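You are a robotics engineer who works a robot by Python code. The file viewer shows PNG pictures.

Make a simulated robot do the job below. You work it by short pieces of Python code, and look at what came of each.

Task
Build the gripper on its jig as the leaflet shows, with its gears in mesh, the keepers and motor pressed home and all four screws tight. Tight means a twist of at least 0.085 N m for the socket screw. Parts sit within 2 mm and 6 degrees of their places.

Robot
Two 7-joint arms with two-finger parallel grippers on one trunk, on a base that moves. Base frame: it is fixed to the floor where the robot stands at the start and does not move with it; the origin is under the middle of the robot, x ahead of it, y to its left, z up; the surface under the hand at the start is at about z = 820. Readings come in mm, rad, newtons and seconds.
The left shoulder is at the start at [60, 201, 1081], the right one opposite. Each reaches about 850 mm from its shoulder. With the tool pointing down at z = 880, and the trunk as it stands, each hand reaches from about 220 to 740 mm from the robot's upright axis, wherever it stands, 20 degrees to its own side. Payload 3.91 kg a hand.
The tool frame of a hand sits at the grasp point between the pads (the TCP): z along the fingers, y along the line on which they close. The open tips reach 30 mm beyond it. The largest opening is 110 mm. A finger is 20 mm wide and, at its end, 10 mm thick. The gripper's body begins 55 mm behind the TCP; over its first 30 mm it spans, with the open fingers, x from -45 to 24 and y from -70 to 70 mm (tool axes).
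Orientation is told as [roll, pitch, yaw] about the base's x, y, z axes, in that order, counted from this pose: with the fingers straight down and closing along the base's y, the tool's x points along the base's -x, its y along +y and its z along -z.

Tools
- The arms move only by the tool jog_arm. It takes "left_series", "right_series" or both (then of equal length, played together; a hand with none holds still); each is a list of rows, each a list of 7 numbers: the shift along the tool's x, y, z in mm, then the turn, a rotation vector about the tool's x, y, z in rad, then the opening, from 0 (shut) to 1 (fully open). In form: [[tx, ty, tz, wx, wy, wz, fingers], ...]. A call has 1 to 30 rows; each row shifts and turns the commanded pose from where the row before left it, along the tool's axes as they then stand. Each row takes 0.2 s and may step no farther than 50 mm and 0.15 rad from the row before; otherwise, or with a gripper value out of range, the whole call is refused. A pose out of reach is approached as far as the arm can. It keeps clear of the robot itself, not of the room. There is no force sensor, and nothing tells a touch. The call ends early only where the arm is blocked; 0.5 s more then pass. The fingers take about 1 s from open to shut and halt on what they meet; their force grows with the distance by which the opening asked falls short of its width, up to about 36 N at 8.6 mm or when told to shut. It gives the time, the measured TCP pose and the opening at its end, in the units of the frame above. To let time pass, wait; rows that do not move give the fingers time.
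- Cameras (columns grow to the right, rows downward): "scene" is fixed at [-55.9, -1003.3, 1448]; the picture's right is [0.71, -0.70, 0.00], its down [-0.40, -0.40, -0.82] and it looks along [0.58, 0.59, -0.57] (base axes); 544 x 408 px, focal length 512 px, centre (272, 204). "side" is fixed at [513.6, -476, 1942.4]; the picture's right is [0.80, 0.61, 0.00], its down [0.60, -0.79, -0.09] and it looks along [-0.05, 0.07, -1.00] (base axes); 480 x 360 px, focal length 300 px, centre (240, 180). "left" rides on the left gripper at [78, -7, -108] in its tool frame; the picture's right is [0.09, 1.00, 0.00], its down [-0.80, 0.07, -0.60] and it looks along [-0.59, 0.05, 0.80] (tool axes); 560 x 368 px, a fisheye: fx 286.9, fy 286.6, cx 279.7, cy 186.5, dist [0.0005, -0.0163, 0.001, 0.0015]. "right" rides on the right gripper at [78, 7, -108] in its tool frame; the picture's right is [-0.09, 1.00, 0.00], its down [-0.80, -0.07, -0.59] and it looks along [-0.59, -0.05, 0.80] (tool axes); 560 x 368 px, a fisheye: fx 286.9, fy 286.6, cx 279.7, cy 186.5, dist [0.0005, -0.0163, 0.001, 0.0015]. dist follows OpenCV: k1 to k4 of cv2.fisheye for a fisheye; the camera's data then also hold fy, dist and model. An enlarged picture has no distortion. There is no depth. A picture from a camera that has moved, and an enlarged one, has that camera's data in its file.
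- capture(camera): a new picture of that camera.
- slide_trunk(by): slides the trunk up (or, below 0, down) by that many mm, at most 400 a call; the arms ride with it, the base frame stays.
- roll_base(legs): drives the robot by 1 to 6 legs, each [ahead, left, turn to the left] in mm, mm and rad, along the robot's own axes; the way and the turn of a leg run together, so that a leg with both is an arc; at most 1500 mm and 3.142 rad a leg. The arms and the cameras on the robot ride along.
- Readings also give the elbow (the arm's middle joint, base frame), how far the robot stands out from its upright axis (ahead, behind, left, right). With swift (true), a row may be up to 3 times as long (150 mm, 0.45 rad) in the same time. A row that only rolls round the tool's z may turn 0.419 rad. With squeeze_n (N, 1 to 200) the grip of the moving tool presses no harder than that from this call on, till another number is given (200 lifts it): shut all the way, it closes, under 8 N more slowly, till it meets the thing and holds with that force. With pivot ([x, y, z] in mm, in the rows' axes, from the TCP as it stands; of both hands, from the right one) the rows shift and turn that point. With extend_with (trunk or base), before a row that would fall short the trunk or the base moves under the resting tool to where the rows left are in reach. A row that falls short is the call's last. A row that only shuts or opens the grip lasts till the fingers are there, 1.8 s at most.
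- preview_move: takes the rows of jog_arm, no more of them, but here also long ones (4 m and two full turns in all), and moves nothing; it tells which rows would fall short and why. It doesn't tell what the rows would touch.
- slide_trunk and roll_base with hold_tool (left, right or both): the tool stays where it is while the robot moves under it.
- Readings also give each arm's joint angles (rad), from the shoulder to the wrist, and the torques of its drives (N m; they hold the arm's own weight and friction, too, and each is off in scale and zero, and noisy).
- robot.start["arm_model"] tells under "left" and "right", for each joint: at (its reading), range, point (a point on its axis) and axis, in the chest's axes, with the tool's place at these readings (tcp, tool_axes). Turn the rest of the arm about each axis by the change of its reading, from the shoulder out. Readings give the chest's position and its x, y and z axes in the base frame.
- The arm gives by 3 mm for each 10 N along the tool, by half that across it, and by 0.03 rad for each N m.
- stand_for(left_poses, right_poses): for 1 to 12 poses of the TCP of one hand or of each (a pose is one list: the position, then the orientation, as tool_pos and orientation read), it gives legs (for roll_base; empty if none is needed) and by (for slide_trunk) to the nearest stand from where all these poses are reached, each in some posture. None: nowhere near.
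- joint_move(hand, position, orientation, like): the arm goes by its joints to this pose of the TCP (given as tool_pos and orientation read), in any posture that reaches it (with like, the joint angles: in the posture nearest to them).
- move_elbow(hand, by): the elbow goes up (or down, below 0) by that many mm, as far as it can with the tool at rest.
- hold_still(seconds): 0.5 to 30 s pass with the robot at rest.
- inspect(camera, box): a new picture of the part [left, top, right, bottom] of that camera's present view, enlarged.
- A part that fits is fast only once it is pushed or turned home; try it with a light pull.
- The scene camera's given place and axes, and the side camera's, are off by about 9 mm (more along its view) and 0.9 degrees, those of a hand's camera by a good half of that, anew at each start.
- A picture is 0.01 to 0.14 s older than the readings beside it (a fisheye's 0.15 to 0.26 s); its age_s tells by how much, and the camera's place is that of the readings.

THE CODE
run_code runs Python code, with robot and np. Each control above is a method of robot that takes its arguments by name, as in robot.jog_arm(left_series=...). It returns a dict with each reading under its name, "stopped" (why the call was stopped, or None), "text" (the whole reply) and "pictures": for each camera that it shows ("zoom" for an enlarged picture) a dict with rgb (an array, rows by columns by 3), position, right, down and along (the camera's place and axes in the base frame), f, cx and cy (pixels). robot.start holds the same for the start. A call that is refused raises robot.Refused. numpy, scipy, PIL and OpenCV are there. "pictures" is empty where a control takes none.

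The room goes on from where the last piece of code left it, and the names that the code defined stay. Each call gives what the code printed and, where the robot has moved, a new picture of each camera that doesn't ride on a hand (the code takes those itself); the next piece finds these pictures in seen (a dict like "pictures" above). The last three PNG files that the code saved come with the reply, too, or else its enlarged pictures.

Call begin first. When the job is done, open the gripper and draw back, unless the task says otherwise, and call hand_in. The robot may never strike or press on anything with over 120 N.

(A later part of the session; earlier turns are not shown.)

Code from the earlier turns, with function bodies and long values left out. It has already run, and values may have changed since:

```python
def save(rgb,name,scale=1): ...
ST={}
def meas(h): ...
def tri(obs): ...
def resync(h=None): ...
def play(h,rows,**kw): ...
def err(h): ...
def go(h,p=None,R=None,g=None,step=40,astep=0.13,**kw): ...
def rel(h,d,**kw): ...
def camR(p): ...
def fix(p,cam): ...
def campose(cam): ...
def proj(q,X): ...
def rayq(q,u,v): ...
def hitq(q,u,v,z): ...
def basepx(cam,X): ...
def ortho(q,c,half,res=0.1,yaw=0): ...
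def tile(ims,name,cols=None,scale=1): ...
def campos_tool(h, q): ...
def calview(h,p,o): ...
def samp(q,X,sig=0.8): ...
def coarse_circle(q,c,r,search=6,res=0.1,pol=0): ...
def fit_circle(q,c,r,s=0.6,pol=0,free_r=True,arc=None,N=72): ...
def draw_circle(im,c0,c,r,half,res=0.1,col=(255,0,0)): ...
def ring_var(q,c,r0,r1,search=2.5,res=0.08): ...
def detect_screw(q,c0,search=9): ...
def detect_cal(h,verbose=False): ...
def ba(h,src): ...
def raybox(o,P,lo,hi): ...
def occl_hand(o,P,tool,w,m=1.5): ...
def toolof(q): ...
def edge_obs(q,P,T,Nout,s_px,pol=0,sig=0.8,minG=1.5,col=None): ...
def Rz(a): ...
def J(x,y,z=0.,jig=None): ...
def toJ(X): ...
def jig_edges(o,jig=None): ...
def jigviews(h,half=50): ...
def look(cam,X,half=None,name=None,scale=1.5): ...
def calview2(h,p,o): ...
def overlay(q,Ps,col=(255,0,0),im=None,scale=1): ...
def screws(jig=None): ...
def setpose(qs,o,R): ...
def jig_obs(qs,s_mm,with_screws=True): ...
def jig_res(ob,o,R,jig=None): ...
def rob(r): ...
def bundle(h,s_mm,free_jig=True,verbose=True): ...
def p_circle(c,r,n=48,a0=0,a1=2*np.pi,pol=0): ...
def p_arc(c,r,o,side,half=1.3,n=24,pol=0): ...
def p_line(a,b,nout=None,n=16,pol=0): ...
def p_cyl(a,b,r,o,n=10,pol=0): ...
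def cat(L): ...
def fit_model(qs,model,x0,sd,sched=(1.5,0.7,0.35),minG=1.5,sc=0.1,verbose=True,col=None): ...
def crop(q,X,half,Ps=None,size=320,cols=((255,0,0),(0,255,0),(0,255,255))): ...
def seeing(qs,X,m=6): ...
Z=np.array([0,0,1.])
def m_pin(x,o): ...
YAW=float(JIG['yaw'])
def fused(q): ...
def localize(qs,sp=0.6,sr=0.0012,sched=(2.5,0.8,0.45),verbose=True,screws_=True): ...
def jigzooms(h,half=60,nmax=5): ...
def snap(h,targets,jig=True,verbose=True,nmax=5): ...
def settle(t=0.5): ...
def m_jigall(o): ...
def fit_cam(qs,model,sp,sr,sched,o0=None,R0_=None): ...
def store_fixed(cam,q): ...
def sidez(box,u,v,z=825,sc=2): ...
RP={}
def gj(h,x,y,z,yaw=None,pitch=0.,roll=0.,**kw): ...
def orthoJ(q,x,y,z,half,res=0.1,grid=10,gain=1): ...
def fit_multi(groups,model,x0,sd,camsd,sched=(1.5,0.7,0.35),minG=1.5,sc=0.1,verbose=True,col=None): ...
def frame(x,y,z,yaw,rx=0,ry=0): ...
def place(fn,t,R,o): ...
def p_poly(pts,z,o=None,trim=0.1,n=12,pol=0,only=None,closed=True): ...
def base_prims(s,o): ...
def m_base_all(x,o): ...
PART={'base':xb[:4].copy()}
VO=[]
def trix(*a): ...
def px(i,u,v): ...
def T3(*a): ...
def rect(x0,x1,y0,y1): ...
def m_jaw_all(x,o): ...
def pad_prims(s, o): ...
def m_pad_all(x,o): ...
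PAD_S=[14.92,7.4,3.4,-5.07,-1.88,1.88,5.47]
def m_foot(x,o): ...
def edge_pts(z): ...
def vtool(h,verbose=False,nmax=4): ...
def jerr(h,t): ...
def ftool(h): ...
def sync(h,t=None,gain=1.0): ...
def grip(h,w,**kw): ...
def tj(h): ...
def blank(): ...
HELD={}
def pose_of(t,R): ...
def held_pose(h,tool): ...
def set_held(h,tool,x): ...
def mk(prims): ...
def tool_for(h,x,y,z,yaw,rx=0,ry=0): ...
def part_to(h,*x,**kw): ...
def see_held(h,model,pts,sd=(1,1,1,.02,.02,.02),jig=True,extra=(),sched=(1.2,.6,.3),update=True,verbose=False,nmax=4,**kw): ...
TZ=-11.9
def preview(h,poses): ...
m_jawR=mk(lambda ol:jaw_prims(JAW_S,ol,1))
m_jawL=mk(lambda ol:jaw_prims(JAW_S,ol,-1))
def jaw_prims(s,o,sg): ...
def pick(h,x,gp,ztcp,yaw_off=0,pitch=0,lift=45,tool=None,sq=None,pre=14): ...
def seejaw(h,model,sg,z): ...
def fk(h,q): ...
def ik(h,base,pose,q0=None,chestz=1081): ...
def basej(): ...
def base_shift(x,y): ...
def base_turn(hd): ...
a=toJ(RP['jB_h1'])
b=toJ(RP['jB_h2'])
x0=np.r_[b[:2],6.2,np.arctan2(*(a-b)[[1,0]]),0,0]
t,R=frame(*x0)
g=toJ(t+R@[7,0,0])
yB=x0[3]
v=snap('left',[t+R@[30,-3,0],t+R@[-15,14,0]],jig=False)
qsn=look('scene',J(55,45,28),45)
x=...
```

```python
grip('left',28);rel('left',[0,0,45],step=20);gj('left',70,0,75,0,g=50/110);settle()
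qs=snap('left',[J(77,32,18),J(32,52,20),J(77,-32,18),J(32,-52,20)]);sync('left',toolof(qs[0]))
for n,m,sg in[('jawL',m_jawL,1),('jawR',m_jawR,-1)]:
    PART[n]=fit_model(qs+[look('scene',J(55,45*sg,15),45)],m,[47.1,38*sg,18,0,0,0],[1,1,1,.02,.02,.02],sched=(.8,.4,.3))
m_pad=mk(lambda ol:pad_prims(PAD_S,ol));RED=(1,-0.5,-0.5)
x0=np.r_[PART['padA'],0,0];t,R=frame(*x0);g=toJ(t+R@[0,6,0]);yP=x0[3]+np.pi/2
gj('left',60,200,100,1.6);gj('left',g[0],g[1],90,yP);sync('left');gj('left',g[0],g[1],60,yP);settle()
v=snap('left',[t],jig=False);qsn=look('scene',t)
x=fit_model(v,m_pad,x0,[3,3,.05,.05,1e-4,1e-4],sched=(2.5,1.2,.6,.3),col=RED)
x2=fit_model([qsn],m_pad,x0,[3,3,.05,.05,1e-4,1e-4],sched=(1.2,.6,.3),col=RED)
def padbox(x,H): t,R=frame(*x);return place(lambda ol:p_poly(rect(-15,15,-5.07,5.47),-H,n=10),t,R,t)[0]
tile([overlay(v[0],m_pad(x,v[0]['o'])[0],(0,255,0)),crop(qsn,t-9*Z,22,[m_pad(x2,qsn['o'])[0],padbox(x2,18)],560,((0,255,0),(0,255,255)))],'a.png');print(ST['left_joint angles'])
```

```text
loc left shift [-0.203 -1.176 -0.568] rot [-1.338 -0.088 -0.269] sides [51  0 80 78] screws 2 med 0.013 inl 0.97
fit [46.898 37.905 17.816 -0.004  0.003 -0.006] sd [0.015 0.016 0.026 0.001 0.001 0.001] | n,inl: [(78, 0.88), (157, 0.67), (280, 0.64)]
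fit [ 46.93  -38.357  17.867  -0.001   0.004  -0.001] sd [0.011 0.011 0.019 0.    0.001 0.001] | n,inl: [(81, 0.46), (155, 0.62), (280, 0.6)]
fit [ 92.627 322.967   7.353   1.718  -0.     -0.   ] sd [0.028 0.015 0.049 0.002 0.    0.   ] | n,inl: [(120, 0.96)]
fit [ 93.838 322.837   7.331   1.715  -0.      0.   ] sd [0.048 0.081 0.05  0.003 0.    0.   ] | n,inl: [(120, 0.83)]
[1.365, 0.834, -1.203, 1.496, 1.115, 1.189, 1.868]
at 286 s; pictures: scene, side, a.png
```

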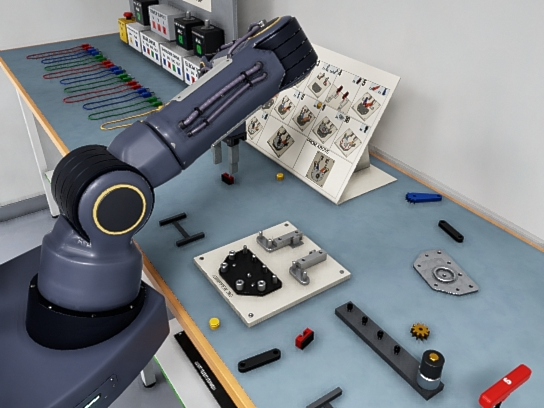

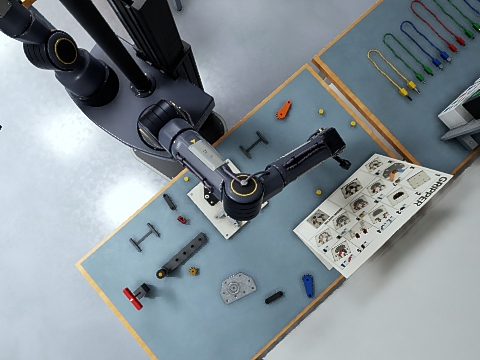

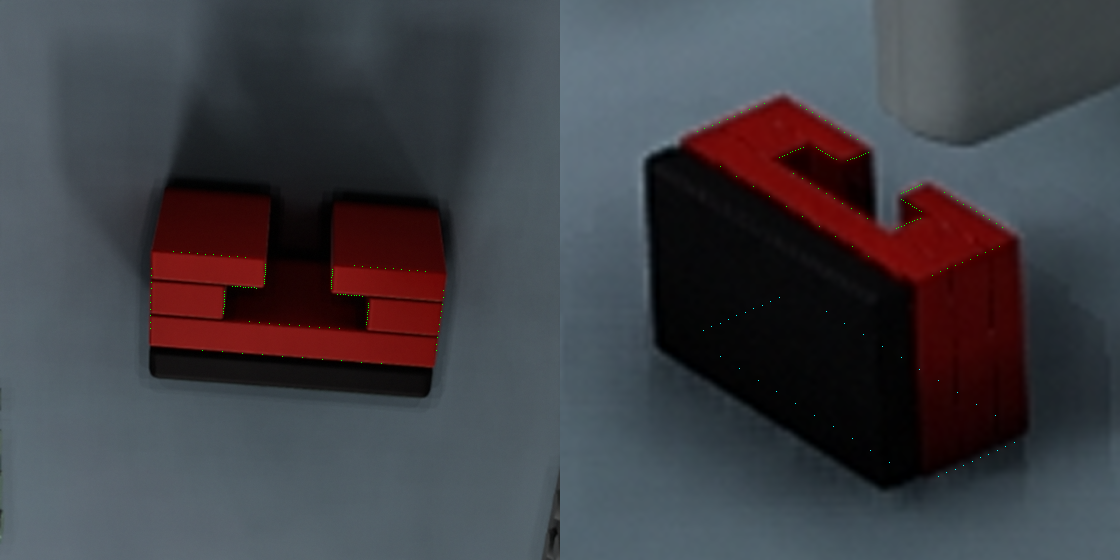

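```python
def pad_prims2(o):
    L=[pad_prims(PAD_S,o)]
    return cat(L)
x=fit_model(v,m_pad,np.r_[x[:2],6.1,x[3:]],[3,3,.02,.05,1e-4,1e-4],sched=(1.5,.6,.3),col=RED)
pick('left',x,(0,6),TZ+34,yaw_off=np.pi/2,tool=toolof(v[0]));print(HELD['left'])
x=see_held('left',m_pad,[(0,0,0)],sd=(1.5,1.5,.3,.03,.005,.005),jig=False,sched=(2,1,.5,.3),col=RED);print(HELD['left'])
def rail(n,sg): t,R=frame(*PART[n]);return np.r_[toJ(t+R@[30,12.45*sg,0]),PART[n][3]+(0 if sg>0 else np.pi)]
RR=rail('jawR',1);print(RR)
gj('left',70,200,110,2.0);part_to('left',RR[0],RR[1],70,RR[3]);sync('left');part_to('left',RR[0],RR[1],41,RR[3]);settle()
def seepad(h,n,sg,z,sd=(.7,.7,.7,.02,.015,.015),sched=(1,.5,.3)):
    r_=rail(n,sg);qsn=look('scene',J(r_[0],r_[1],z-12),30)
    x=see_held(h,m_pad,[(0,0,0),(0,-10,-20)],sd=sd,extra=[qsn],sched=sched,col=RED)
    mj=m_jawR if sg>0 else m_jawL;q=see_held.qs[1]
    tile([overlay(q,mj(PART[n],q['o'])[0],im=overlay(q,m_pad(x,q['o'])[0],(0,255,0))),crop(qsn,J(r_[0],r_[1],z-12),28,[mj(PART[n],qsn['o'])[0],m_pad(x,qsn['o'])[0],padbox(x,18)],560)],'a.png')
    t,R=frame(*x);b=toJ(t-18*R[:,2]);print('   bottom-rail',(b-r_[:3]).round(2),'dyaw %.4f'%((x[3]-r_[3]+np.pi)%(2*np.pi)-np.pi))
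    return x,b-r_[:3]
x,e=seepad('left','jawR',1,41,sched=(1.5,.7,.3));print(HELD['left'])
```

```text
fit [ 92.076 322.864   6.106   1.718  -0.     -0.   ] sd [0.02  0.018 0.02  0.002 0.    0.   ] | n,inl: [(120, 0.79)]
at grasp [ 1.2  -0.08  0.3 ]
width 29.5 29.5
(array([ 4.901, -0.247, 16.271]), array([[ 0.003, -1.   , -0.005],
       [-1.   , -0.003,  0.   ],
       [-0.   ,  0.005, -1.   ]]))
part [ 92.04 322.96  51.06] yaw 1.7200 tilt [-0.003  0.006] | slip [ 1.65 -0.24  0.17] inl 0.93 | tool-cmd [-0.45  0.27  0.09]
(array([ 6.493,  0.237, 16.087]), array([[ 0.002, -1.   , -0.001],
       [-1.   , -0.002, -0.001],
       [ 0.001,  0.001, -1.   ]]))
[ 76.946 -25.948  17.956  -0.001]
part [ 77.69 -24.96  40.93] yaw -0.0079 tilt [ 0.008 -0.001] | slip [-0.04 -0.3   0.35] inl 0.78 | tool-cmd [ 0.78  1.27 -0.41]
   bottom-rail [0.75 1.14 4.98] dyaw -0.0065
(array([ 6.794,  0.275, 15.735]), array([[ 0.004, -1.   ,  0.006],
       [-1.   , -0.004, -0.002],
       [ 0.002, -0.006, -1.   ]]))
at 298 s; pictures: scene, side, a.png
```

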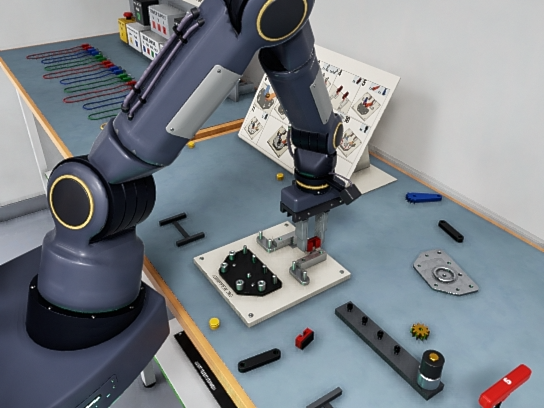

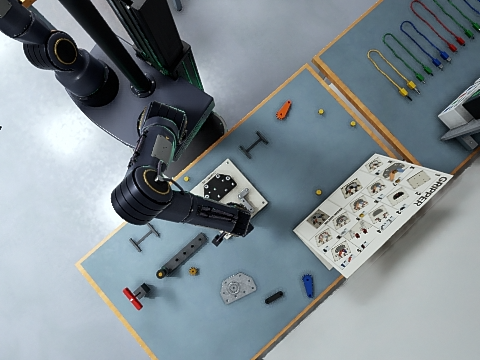

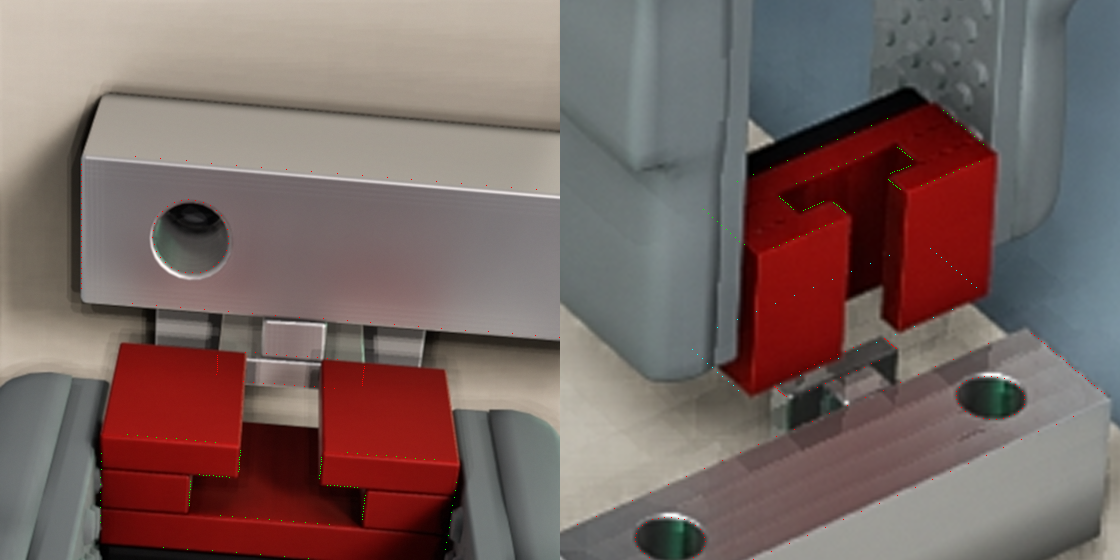

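```python
def refit_jaw(n,sg):
    mj=m_jawR if sg>0 else m_jawL
    PART[n]=fit_model(see_held.qs+[look('scene',J(55,-45*sg,15),45)],mj,np.r_[PART[n][:4],0,0],[.5,.5,.1,.02,.002,.002],sched=(.6,.3))
refit_jaw('jawR',1);RR=rail('jawR',1);print(RR)
sync('left',see_held.tool,0.7);part_to('left',RR[0],RR[1],37.5,RR[3]);settle();x,e=seepad('left','jawR',1,37)
sync('left',see_held.tool,0.5);part_to('left',RR[0],RR[1],33.5,RR[3],step=1);settle();x,e=seepad('left','jawR',1,34)
```

```text
fit [ 46.972 -38.076  17.701   0.      0.001  -0.003] sd [0.015 0.023 0.029 0.    0.001 0.001] | n,inl: [(66, 0.67), (109, 0.66), (280, 0.49)]
[ 76.966 -25.612  17.814   0.   ]
part [ 78.05 -25.69  36.84] yaw -0.0077 tilt [0.005 0.006] | slip [-0.01 -0.   -0.02] inl 0.81 | tool-cmd [ 1.23 -0.11 -0.62]
   bottom-rail [0.97 0.02 1.03] dyaw -0.0081
part [ 77.44 -24.87  35.97] yaw 0.0023 tilt [-0.009 -0.005] | slip [ 0.02  0.02 -0.04] inl 0.76 | tool-cmd [0.37 0.79 2.48]
   bottom-rail [0.57 0.59 0.15] dyaw 0.0019
at 301 s; pictures: scene, side, a.png
```

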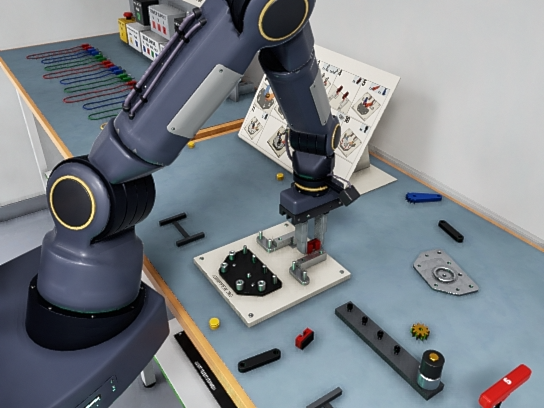

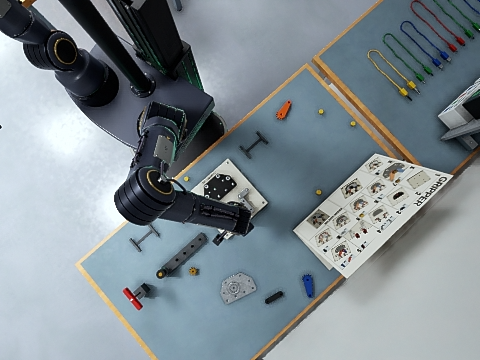

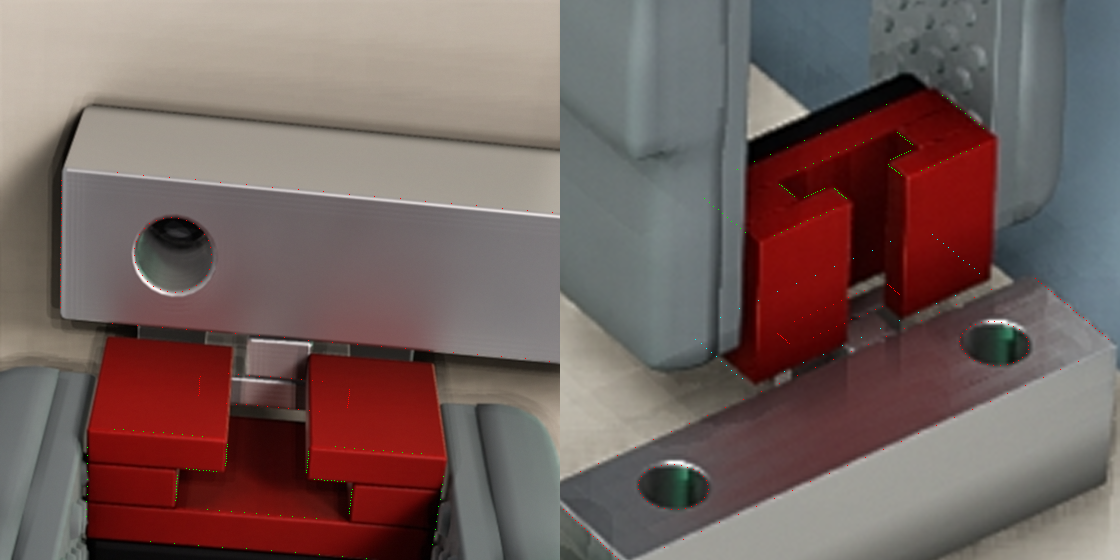

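```python
def relj(h,d,**kw): return rel(h,Rz(YAW)@np.array(d,float),**kw)
for i in range(5):
    relj('left',[-e[0]*1.1,-e[1]*1.1,0],step=0.5);settle();x,e=seepad('left','jawR',1,34)
    if e[2]<-0.8:break
```

```text
part [ 77.22 -24.87  36.01] yaw 0.0033 tilt [-0.005 -0.006] | slip [ 0.    0.01 -0.01] inl 0.77 | tool-cmd [0.75 1.4  2.55]
   bottom-rail [0.36 0.64 0.2 ] dyaw 0.0029
part [ 76.2  -25.91  32.36] yaw 0.0010 tilt [ 0.005 -0.003] | slip [-0.01  0.08 -0.1 ] inl 0.73 | tool-cmd [ 0.19  0.9  -0.96]
   bottom-rail [-0.72 -0.2  -3.45] dyaw 0.0005
at 303 s; pictures: scene, side, a.png
```

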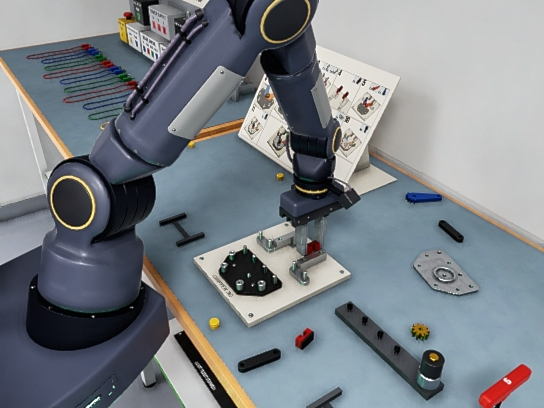

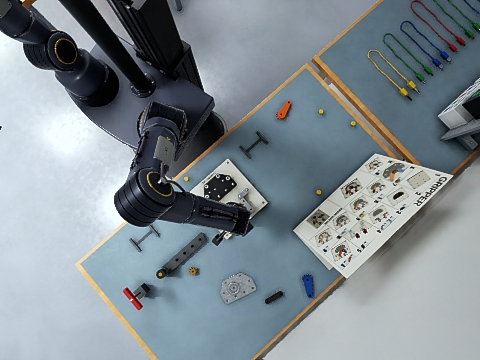

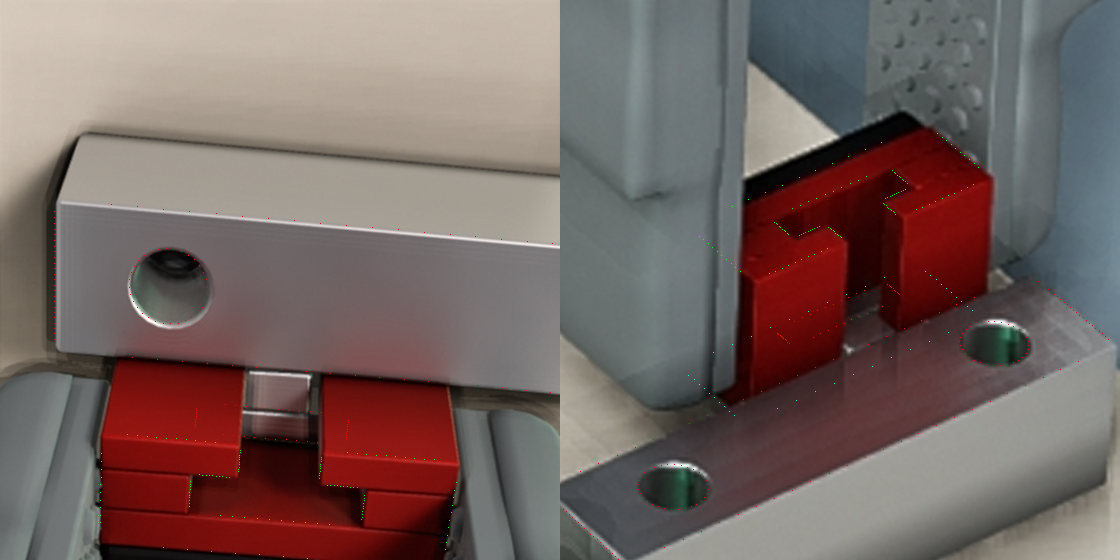

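```python
sync('left',see_held.tool,0.7);part_to('left',RR[0],RR[1],25,RR[3],step=2);settle();x,e=seepad('left','jawR',1,28)
if x[2]<27:
    sync('left',see_held.tool,0.5);part_to('left',RR[0],RR[1],18.5,RR[3],step=2);settle();x,e=seepad('left','jawR',1,28)
```

```text
part [ 76.99 -25.88  25.11] yaw 0.0008 tilt [-0.006  0.005] | slip [-0.   -0.08  0.15] inl 0.73 | tool-cmd [ 0.09 -0.17 -0.05]
   bottom-rail [ -0.06  -0.37 -10.7 ] dyaw 0.0003
part [ 77.25 -25.36  20.08] yaw 0.0015 tilt [-0.006  0.002] | slip [-0.01 -0.02  0.06] inl 0.79 | tool-cmd [0.34 0.37 1.48]
   bottom-rail [  0.25   0.15 -15.73] dyaw 0.0011
at 306 s; pictures: scene, side, a.png
```

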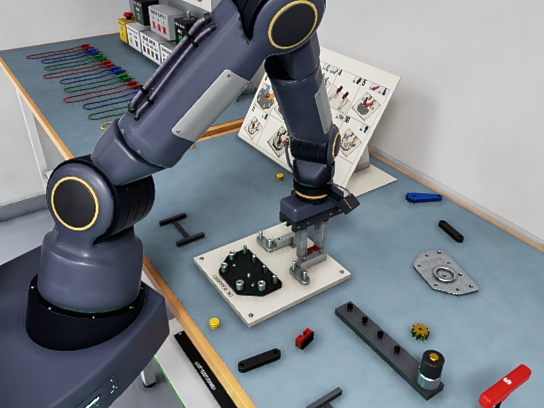

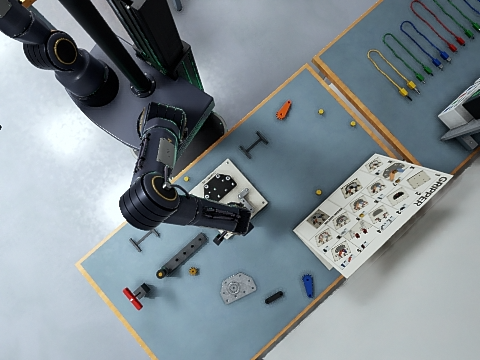

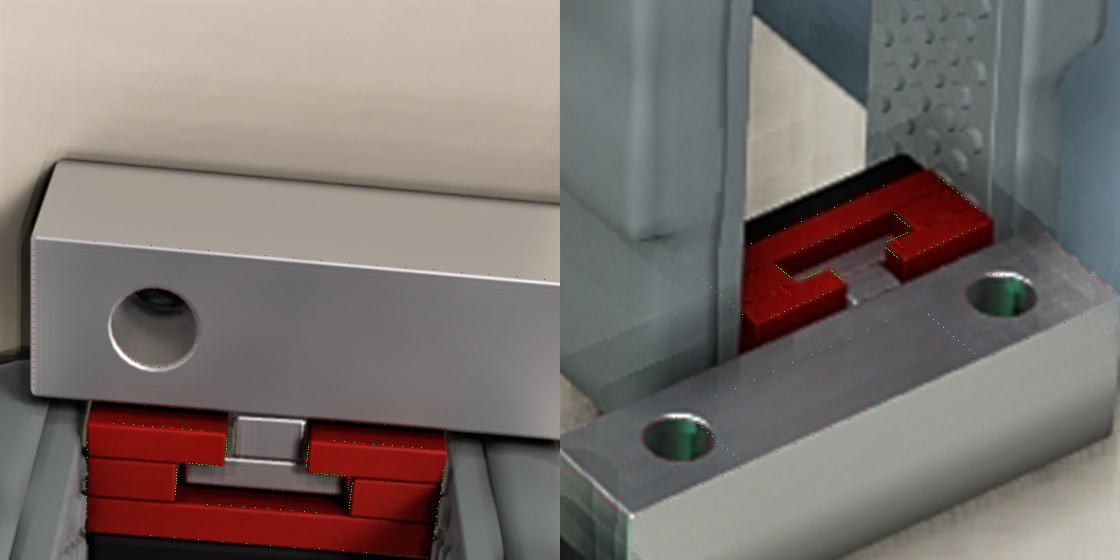

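```python
relj('left',[0,0,1.2]);grip('left',42);relj('left',[0,0,45],step=15);sync('left')
gj('left',0,-120,120,0.3);gj('left',-60,-174,80,0,g=50/110);settle();sync('left')
v=snap('left',[J(-52,-174,6),(J(-125,-168,-2),40)])
save(orthoJ(v[0],-52,-174,6.1,25,0.07,5,1.3),'a.png');print(ST['left_joint angles'],toJ(ST['left_elbow']))
```

```text
loc left shift [-0.45   0.118 -0.087] rot [-0.034  0.429  0.462] sides [ 0  0 49  0] screws 1 med 0.010 inl 0.98
[-0.412, 0.401, -1.096, 2.265, 0.152, 0.48, 0.567] [-185.175  -96.479  563.4  ]
at 313 s; pictures: scene, side, a.png
```

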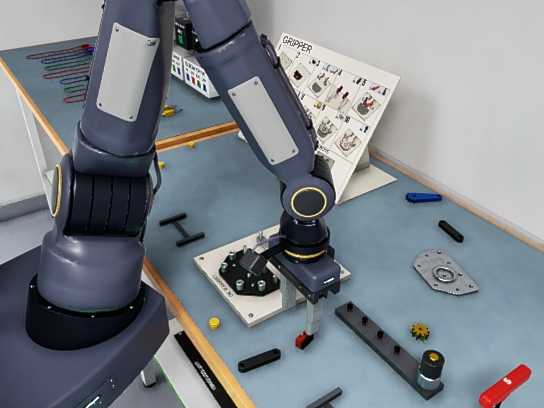

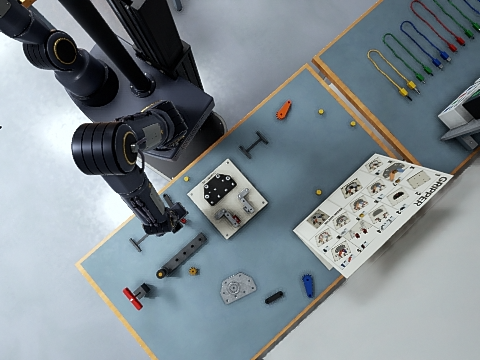

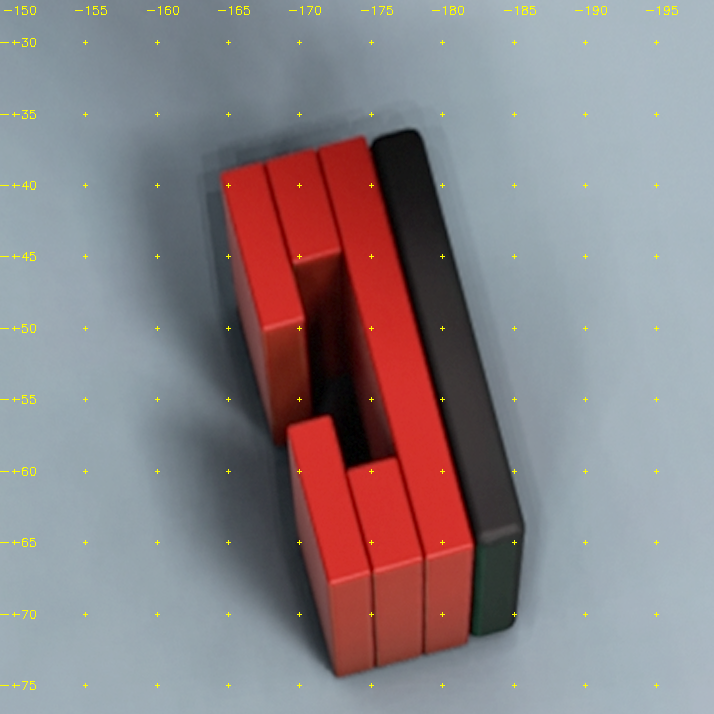

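```python
x=fit_model(v[:1],m_pad,[-52.2,-173.2,6.1,np.radians(-165),0,0],[3,3,.02,.05,1e-4,1e-4],sched=(1.5,.6,.3),col=RED)
t,R=frame(*x);g=toJ(t+R@[0,6,0]);gj('left',g[0],g[1],60,x[3]+np.pi/2,g=42/110);settle()
v=snap('left',[t],jig=False);x=fit_model(v,m_pad,x,[3,3,.02,.05,1e-4,1e-4],sched=(2.5,1.2,.6,.3),col=RED)
assert np.mean(np.abs(fit_model.e[0])<0.12)>0.6
pick('left',x,(0,6),TZ+34,yaw_off=np.pi/2,tool=toolof(v[0]),lift=55)
x=see_held('left',m_pad,[(0,0,0)],sd=(1.5,1.5,.3,.03,.005,.005),jig=False,sched=(2,1,.5,.3),col=RED);print(HELD['left'])
RL=rail('jawL',-1);print(RL)
part_to('left',RL[0],RL[1],75,RL[3]);sync('left');part_to('left',RL[0],RL[1],41,RL[3]);settle()
x,e=seepad('left','jawL',-1,41,sched=(1.5,.7,.3));print(HELD['left'],ST['left_joint angles'])
```

```text
fit [ -52.309 -173.123    6.102   -2.883    0.      -0.   ] sd [0.018 0.014 0.02  0.002 0.    0.   ] | n,inl: [(120, 1.0)]
fit [ -51.847 -174.658    6.108   -2.885   -0.      -0.   ] sd [0.018 0.019 0.02  0.002 0.    0.   ] | n,inl: [(120, 0.83)]
at grasp [-0.37  0.25 -0.16]
width 29.4 29.4
part [ -51.11 -173.64   62.8 ] yaw -2.8811 tilt [-0.003 -0.001] | slip [-0.35  0.81  0.26] inl 0.98 | tool-cmd [0.75 0.42 1.25]
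(array([ 6.597,  0.202, 15.544]), array([[-0.002, -1.   ,  0.002],
       [-1.   ,  0.002, -0.004],
       [ 0.004, -0.002, -1.   ]]))
[76.844 25.325 17.973  3.137]
part [76.11 25.82 40.33] yaw 3.1303 tilt [-0.003 -0.015] | slip [-0.02  0.31  0.66] inl 0.84 | tool-cmd [-0.86  0.12 -1.37]
   bottom-rail [-0.46  0.44  4.35] dyaw -0.0070
(array([ 6.91 ,  0.185, 14.882]), array([[ 0.   , -1.   ,  0.009],
       [-1.   , -0.   , -0.012],
       [ 0.012, -0.009, -1.   ]])) [0.768, 0.304, -0.658, 2.021, 0.215, 0.536, -1.808]
at 325 s; pictures: scene, side, a.png
```

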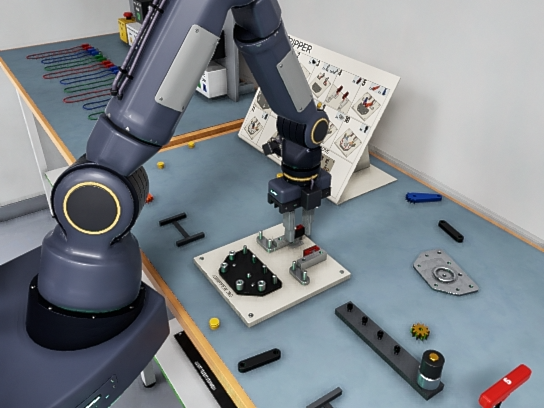

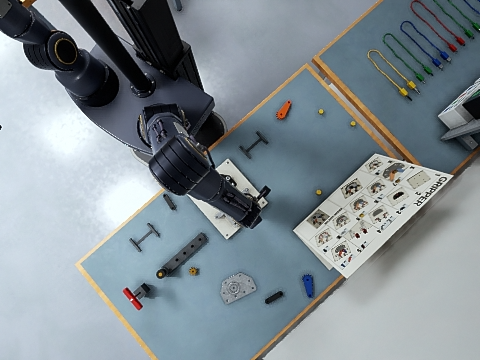

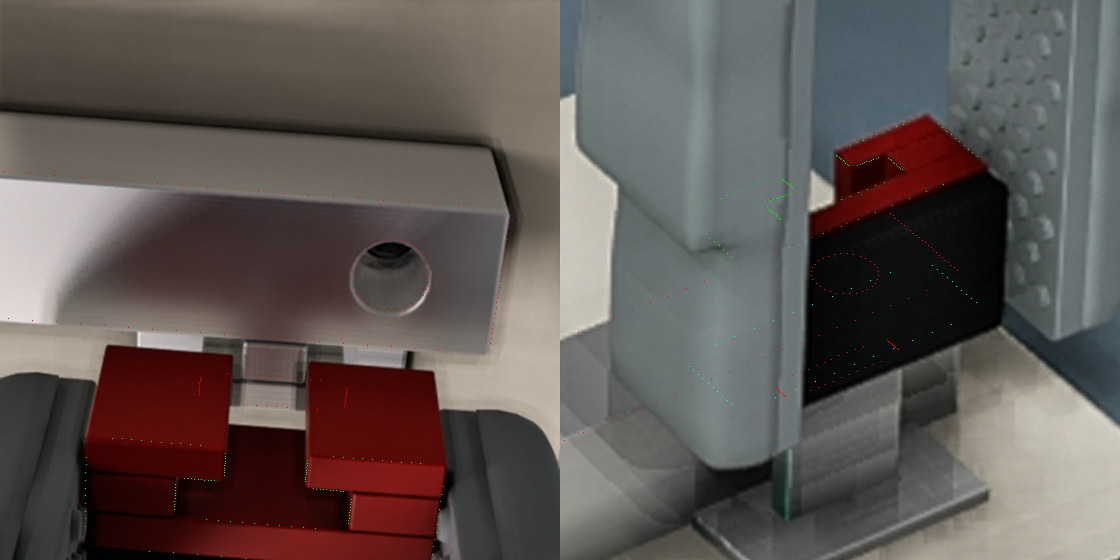

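```python
HELD['left']=(HELD['left'][0],np.array([[0,-1,0],[-1,0,0],[0,0,-1.]]))
SDP=(.7,.7,.7,.02,.002,.002)
PART['jawL']=fit_model(see_held.qs,m_jawL,np.r_[PART['jawL'][:2],17.85,PART['jawL'][3],0,0],[.5,.5,.02,.02,.001,.001],sched=(.6,.3));RL=rail('jawL',-1);print(RL)
sync('left',see_held.tool,0.6);part_to('left',RL[0],RL[1],37.5,RL[3]);settle();x,e=seepad('left','jawL',-1,37,SDP)
sync('left',see_held.tool,0.5);part_to('left',RL[0],RL[1],33.7,RL[3],step=1);settle();x,e=seepad('left','jawL',-1,35,SDP)
for i in range(6):
    if e[2]<-0.8:break
    relj('left',[-e[0]*1.1,-e[1]*1.1,0],step=0.5);settle();x,e=seepad('left','jawL',-1,35,SDP)
```

```text
fit [46.643 37.519 17.849 -0.005  0.     0.   ] sd [0.02  0.053 0.02  0.002 0.001 0.001] | n,inl: [(88, 0.58), (108, 0.45)]
[76.576 24.911 17.84   3.136]
part [76.1  24.55 36.68] yaw 3.1259 tilt [-0.002 -0.001] | slip [-0.01  0.05  0.02] inl 0.80 | tool-cmd [-0.47 -0.4  -0.83]
   bottom-rail [-0.46 -0.4   0.84] dyaw -0.0104
part [76.24 24.64 31.4 ] yaw 3.1355 tilt [-0.001 -0.002] | slip [0.02 0.05 0.13] inl 0.87 | tool-cmd [-0.36 -0.31 -2.43]
   bottom-rail [-0.31 -0.29 -4.44] dyaw -0.0008
at 328 s; pictures: scene, side, a.png
```

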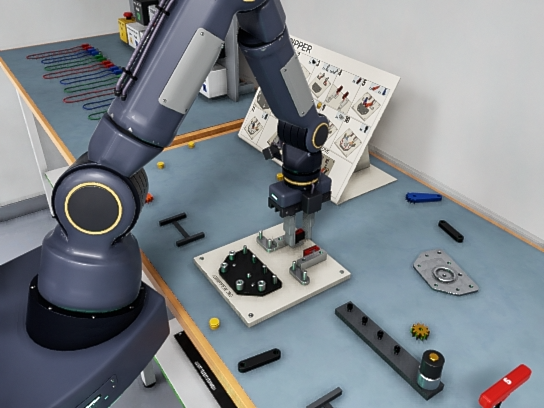

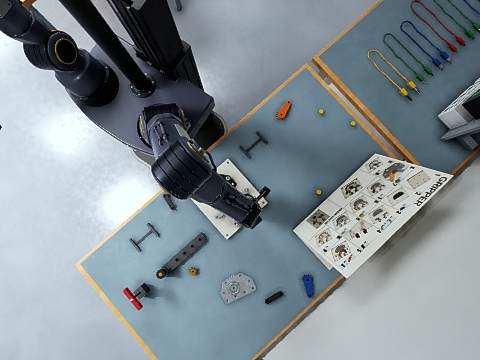

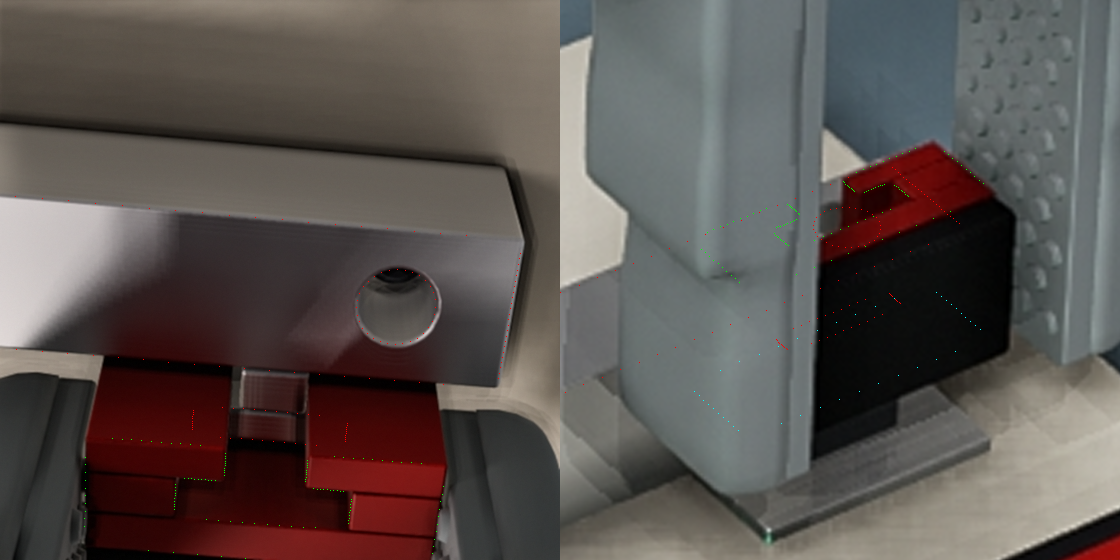

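```python
sync('left',see_held.tool,0.5);part_to('left',RL[0],RL[1],25,RL[3],step=2);settle();x,e=seepad('left','jawL',-1,28,SDP)
if x[2]<27:
    sync('left',see_held.tool,0.5);part_to('left',RL[0],RL[1],18.5,RL[3],step=2);settle();x,e=seepad('left','jawL',-1,28,SDP)
if x[2]<20.6:
    relj('left',[0,0,1.0]);grip('left',42);relj('left',[0,0,45],step=15);settle();sync('left')
    qs=snap('left',[J(77,25,20),J(77,-25,20)]);qsn=look('scene',J(77,0,15),45)
    for n,r_ in[('padL',RL),('padR',RR)]: PART[n]=fit_model(qs+[qsn],m_pad,[r_[0],r_[1],20,r_[3],0,0],[1,1,1,.03,.02,.02],sched=(1,.5,.3),col=RED)
    tile([qs[0]['rgb'],qsn['rgb']],'a.png')
```

```text
part [76.28 24.85 24.83] yaw 3.1371 tilt [-0.002 -0.003] | slip [-0.01  0.07  0.08] inl 0.92 | tool-cmd [-0.31 -0.1  -0.23]
   bottom-rail [ -0.25  -0.1  -11.01] dyaw 0.0007
part [77.4  24.63 20.09] yaw 3.1375 tilt [-0.003 -0.005] | slip [ 0.02 -0.12 -0.16] inl 0.95 | tool-cmd [ 0.74 -0.13  1.76]
   bottom-rail [  0.92  -0.34 -15.75] dyaw 0.0011
loc left shift [-0.406 -0.39  -0.055] rot [-0.892  0.328  0.133] sides [88 86 59  0] screws 1 med 0.025 inl 0.96
fit [77.382 24.707 20.159  3.138 -0.002 -0.006] sd [0.012 0.013 0.017 0.002 0.004 0.002] | n,inl: [(120, 1.0), (120, 0.91)]
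fit [ 77.17  -26.057  20.138   0.002   0.018  -0.002] sd [0.012 0.014 0.015 0.002 0.004 0.002] | n,inl: [(120, 0.92), (120, 0.97)]
at 334 s; pictures: scene, side, a.png
```

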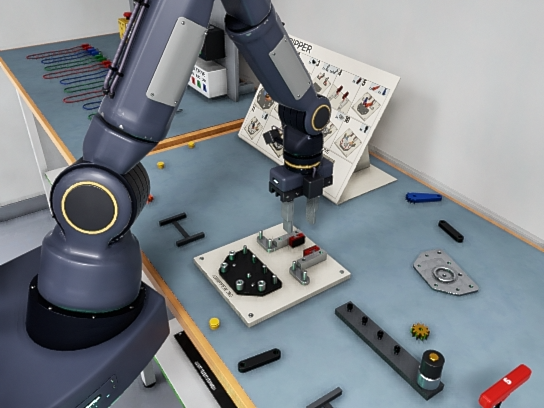

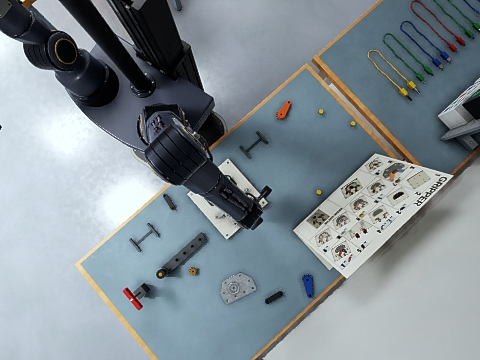

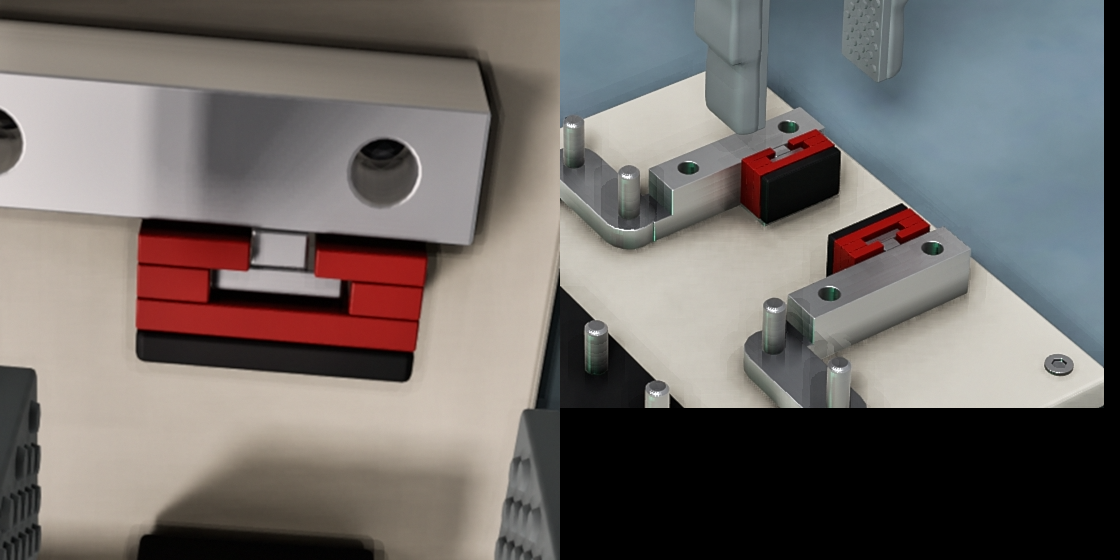

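```python
def gear_prims(s,o,sg=1):
    L_,rh,r0,r1=s[:4];a=np.arcsin((r0-r1)/L_);L=[p_circle([0,0,0],rh,32,pol=1),p_circle([L_,0,0],rh,32,pol=1)]
    for k in(1,-1):
        n=np.array([np.sin(a),k*np.cos(a),0]);A_=r0*n;B_=np.array([L_,0,0])+r1*n
        L.append(p_line(A_+0.15*(B_-A_),B_,n,30,-1))
    L.append(p_circle([L_,0,0],r1,20,-1.4,1.4,-1))
    return cat(L)
def m_gear_all(x,o): return place(lambda ol:gear_prims(x[4:],ol),*frame(*x[:4]),o)
ORANGE=(1,0,-0.6);BLUE=(-0.5,-0.4,1)
xg=fit_multi(VO,m_gear_all,[-102.7,359.5,-2,np.radians(106.8),54.8,3.9,14.5,8],[2,2,2,.05,1,.5,1,1],0.5,sched=(1.5,.7,.35),col=ORANGE)
qsn=look('scene',J(-108,382,-2),45)
t,R=frame(*xg[:4]);tile([crop(v[0],t+R@[20,0,0],45,m_gear_all(xg,v[0]['o'])[0],450,((0,255,0),)) for v in VO],'a.png')
print(preview('left',[(200,-20,110,0),(370,20,90,-0.3,-0.35),(425,10,40,-0.59,-0.4),(425,10,16,-0.59,-0.4)]))
```

```text
fit [-103.029  359.591   -1.314    1.865   54.641    3.852   14.588    7.944] 
 sd [0.345 0.36  0.937 0.001 0.259 0.024 0.077 0.045] 
 cams [-0.24, 0.11, 0.3, 0.49, -0.66, -0.19, -0.23, 0.54, -0.15] n,inl: [(144, 0.98), (144, 0.99), (144, 0.95)]
every row is in reach
at 334 s; pictures: scene, side, a.png
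```

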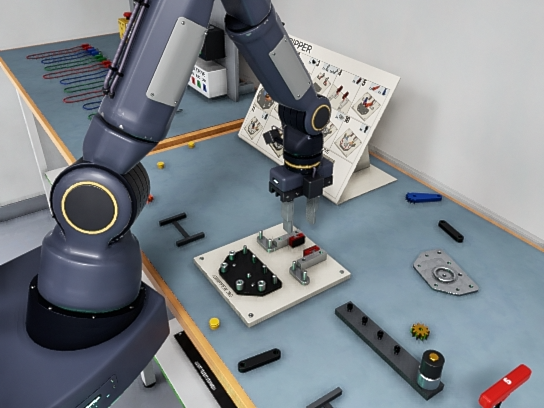

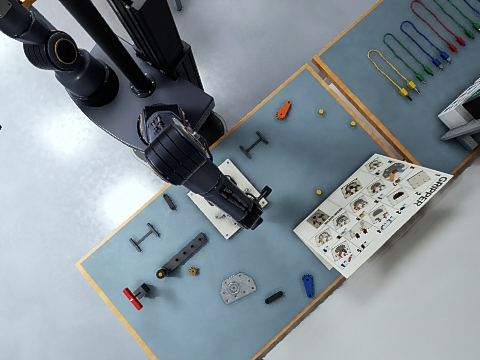

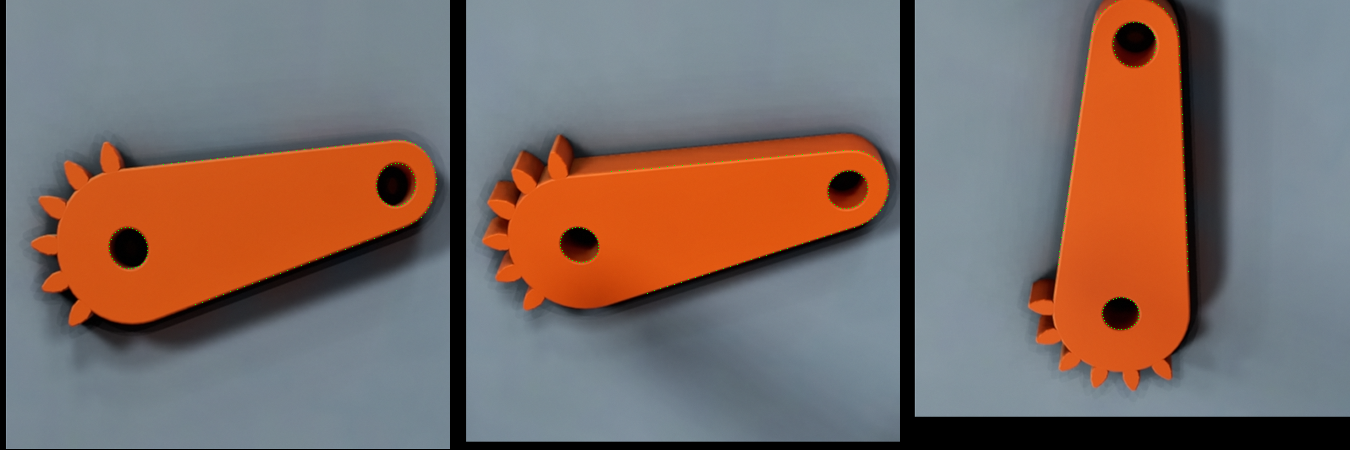

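```python
GEAR_S=[54.8,3.86,14.63,7.97];m_gear=mk(lambda ol:gear_prims(GEAR_S,ol))
x0=np.array([-103,359.6,-1.9,1.865,0,0]);t,R=frame(*x0);g=toJ(t+R@[27,0,0])
pv=preview('left',[(50,150,110,0.3),(g[0],g[1],90,x0[3]),(g[0],g[1],19,x0[3])]);print(pv)
if pv.startswith('every'):
    gj('left',50,150,110,0.3,g=45/110);gj('left',g[0],g[1],90,x0[3]);sync('left');gj('left',g[0],g[1],60,x0[3]);settle()
    v=snap('left',[t+R@[0,0,0],t+R@[42,0,0]],jig=False);qsn=look('scene',t+R@[20,0,0],45)
    x=fit_model(v,m_gear,x0,[3,3,.02,.05,1e-4,1e-4],sched=(3,1.5,.6,.3),col=ORANGE)
    x2=fit_model([qsn],m_gear,x0,[3,3,.02,.05,1e-4,1e-4],sched=(1.5,.6,.3),col=ORANGE)
    t,R=frame(*x2);bot=lambda H:place(lambda ol:gear_prims(GEAR_S,ol),t-H*Z,R,t)[0][64:]
    tile([overlay(v[0],m_gear(x,v[0]['o'])[0],(0,255,0)),crop(qsn,t+R@[20,0,-4],40,[m_gear(x2,qsn['o'])[0],bot(10)],560,((0,255,0),(0,255,255)))],'a.png');print(ST['left_joint angles'])
```

```text
every row is in reach
fit [-104.611  359.587   -1.886    1.865    0.       0.   ] sd [0.021 0.025 0.02  0.001 0.    0.   ] | n,inl: [(59, 0.76), (111, 0.88)]
fit [-105.215  360.951   -1.9      1.812    0.      -0.   ] sd [0.404 0.132 0.02  0.009 0.    0.   ] | n,inl: [(18, 0.44)]
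[1.785, 0.733, -1.058, 1.784, 1.122, 1.084, -0.124]
at 342 s; pictures: scene, side, a.png
```

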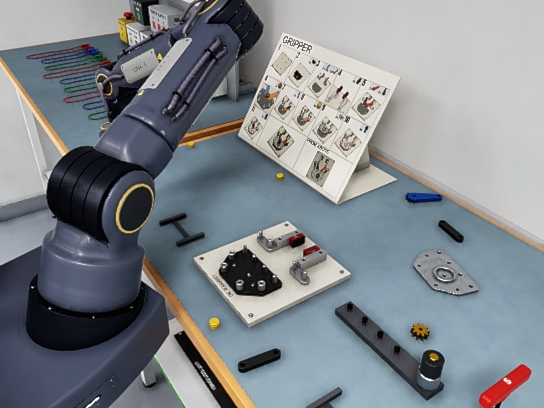

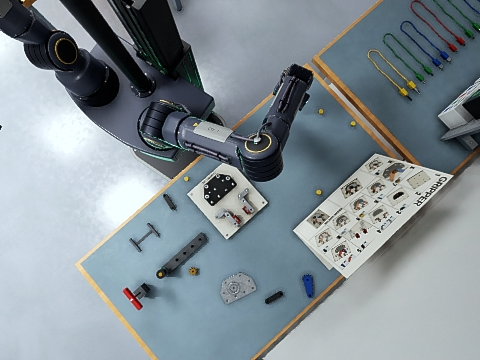

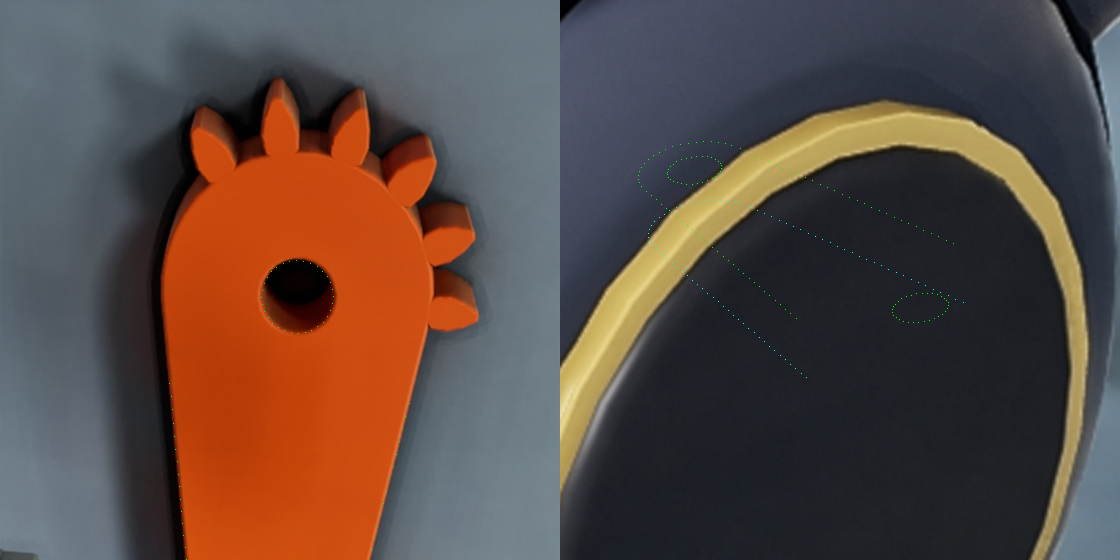

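```python
pick('left',x,(27,0),TZ+31.8,tool=toolof(v[0]),lift=60);print(HELD['left'])
GP=[(0,0,0),(45,0,0)]
x=see_held('left',m_gear,GP,sd=(1.5,1.5,.3,.05,.004,.004),jig=False,sched=(2.5,1.2,.5,.3),col=ORANGE);print(HELD['left'])
def ppos(n,p): t,R=frame(*PART[n]);return toJ(t+R@np.array(p,float))
def span(a,b,L):
    d=b[:2]-a[:2];n=np.linalg.norm(d);return np.r_[(a[:2]+b[:2])/2-d/n*L/2,np.arctan2(d[1],d[0])],n
TG,n=span(ppos('base',[34.05,-17.5,0]),ppos('jawR',[-21.96,-1.5,0]),54.8);print(TG,n)
gj('left',-20,200,110,0.9);part_to('left',TG[0],TG[1],75,TG[2]);sync('left');part_to('left',TG[0],TG[1],41,TG[2]);settle()
def seeflat(h,model,pts,col,H,sd=(.7,.7,.7,.02,.015,.015),sched=(1,.5,.3),ctr=(27,0,-5),half=42,**kw):
    t,R=frame(*held_pose(h,meas(h)));c=t+R@np.array(ctr,float);qsn=look('scene',c,half)
    x=see_held(h,model,pts,sd=sd,extra=[qsn],sched=sched,col=col,**kw)
    tile([overlay(q,model(x,q['o'])[0],(0,255,0)) for q in see_held.qs[:2]]+[crop(qsn,c,half,model(x,qsn['o'])[0],560,((0,255,0),))],'a.png',3,0.8)
    return x
x=seeflat('left',m_gear,GP,ORANGE,10,sched=(1.5,.7,.3));print(HELD['left'],ST['left_joint angles'])
```

```text
at grasp [-0.03 -1.07 -1.17]
width 23.6 23.6
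(array([25.963, -0.405, 20.646]), array([[-1.   ,  0.001,  0.001],
       [ 0.001,  1.   ,  0.003],
       [-0.001,  0.003, -1.   ]]))
part [-106.84  359.76   55.33] yaw 1.8601 tilt [-0.001  0.002] | slip [-0.38 -1.63 -0.37] inl 0.67 | tool-cmd [-1.79  0.77 -3.6 ]
(array([27.416,  0.431, 21.021]), array([[-1.   , -0.003,  0.001],
       [-0.003,  1.   ,  0.003],
       [-0.001,  0.003, -1.   ]]))
[-24.928 -17.5    -0.416] 54.41244918231529
part [-25.44 -16.98  40.83] yaw -0.4176 tilt [-0.003  0.002] | slip [-0.07 -0.19 -0.07] inl 0.74 | tool-cmd [-0.48  0.68 -0.06]
(array([27.404,  0.232, 21.089]), array([[-1.   , -0.001, -0.001],
       [-0.001,  1.   ,  0.003],
       [ 0.001,  0.003, -1.   ]])) [0.066, 0.332, -1.239, 2.279, 0.469, 0.45, -0.737]
at 355 s; pictures: scene, side, a.png
```

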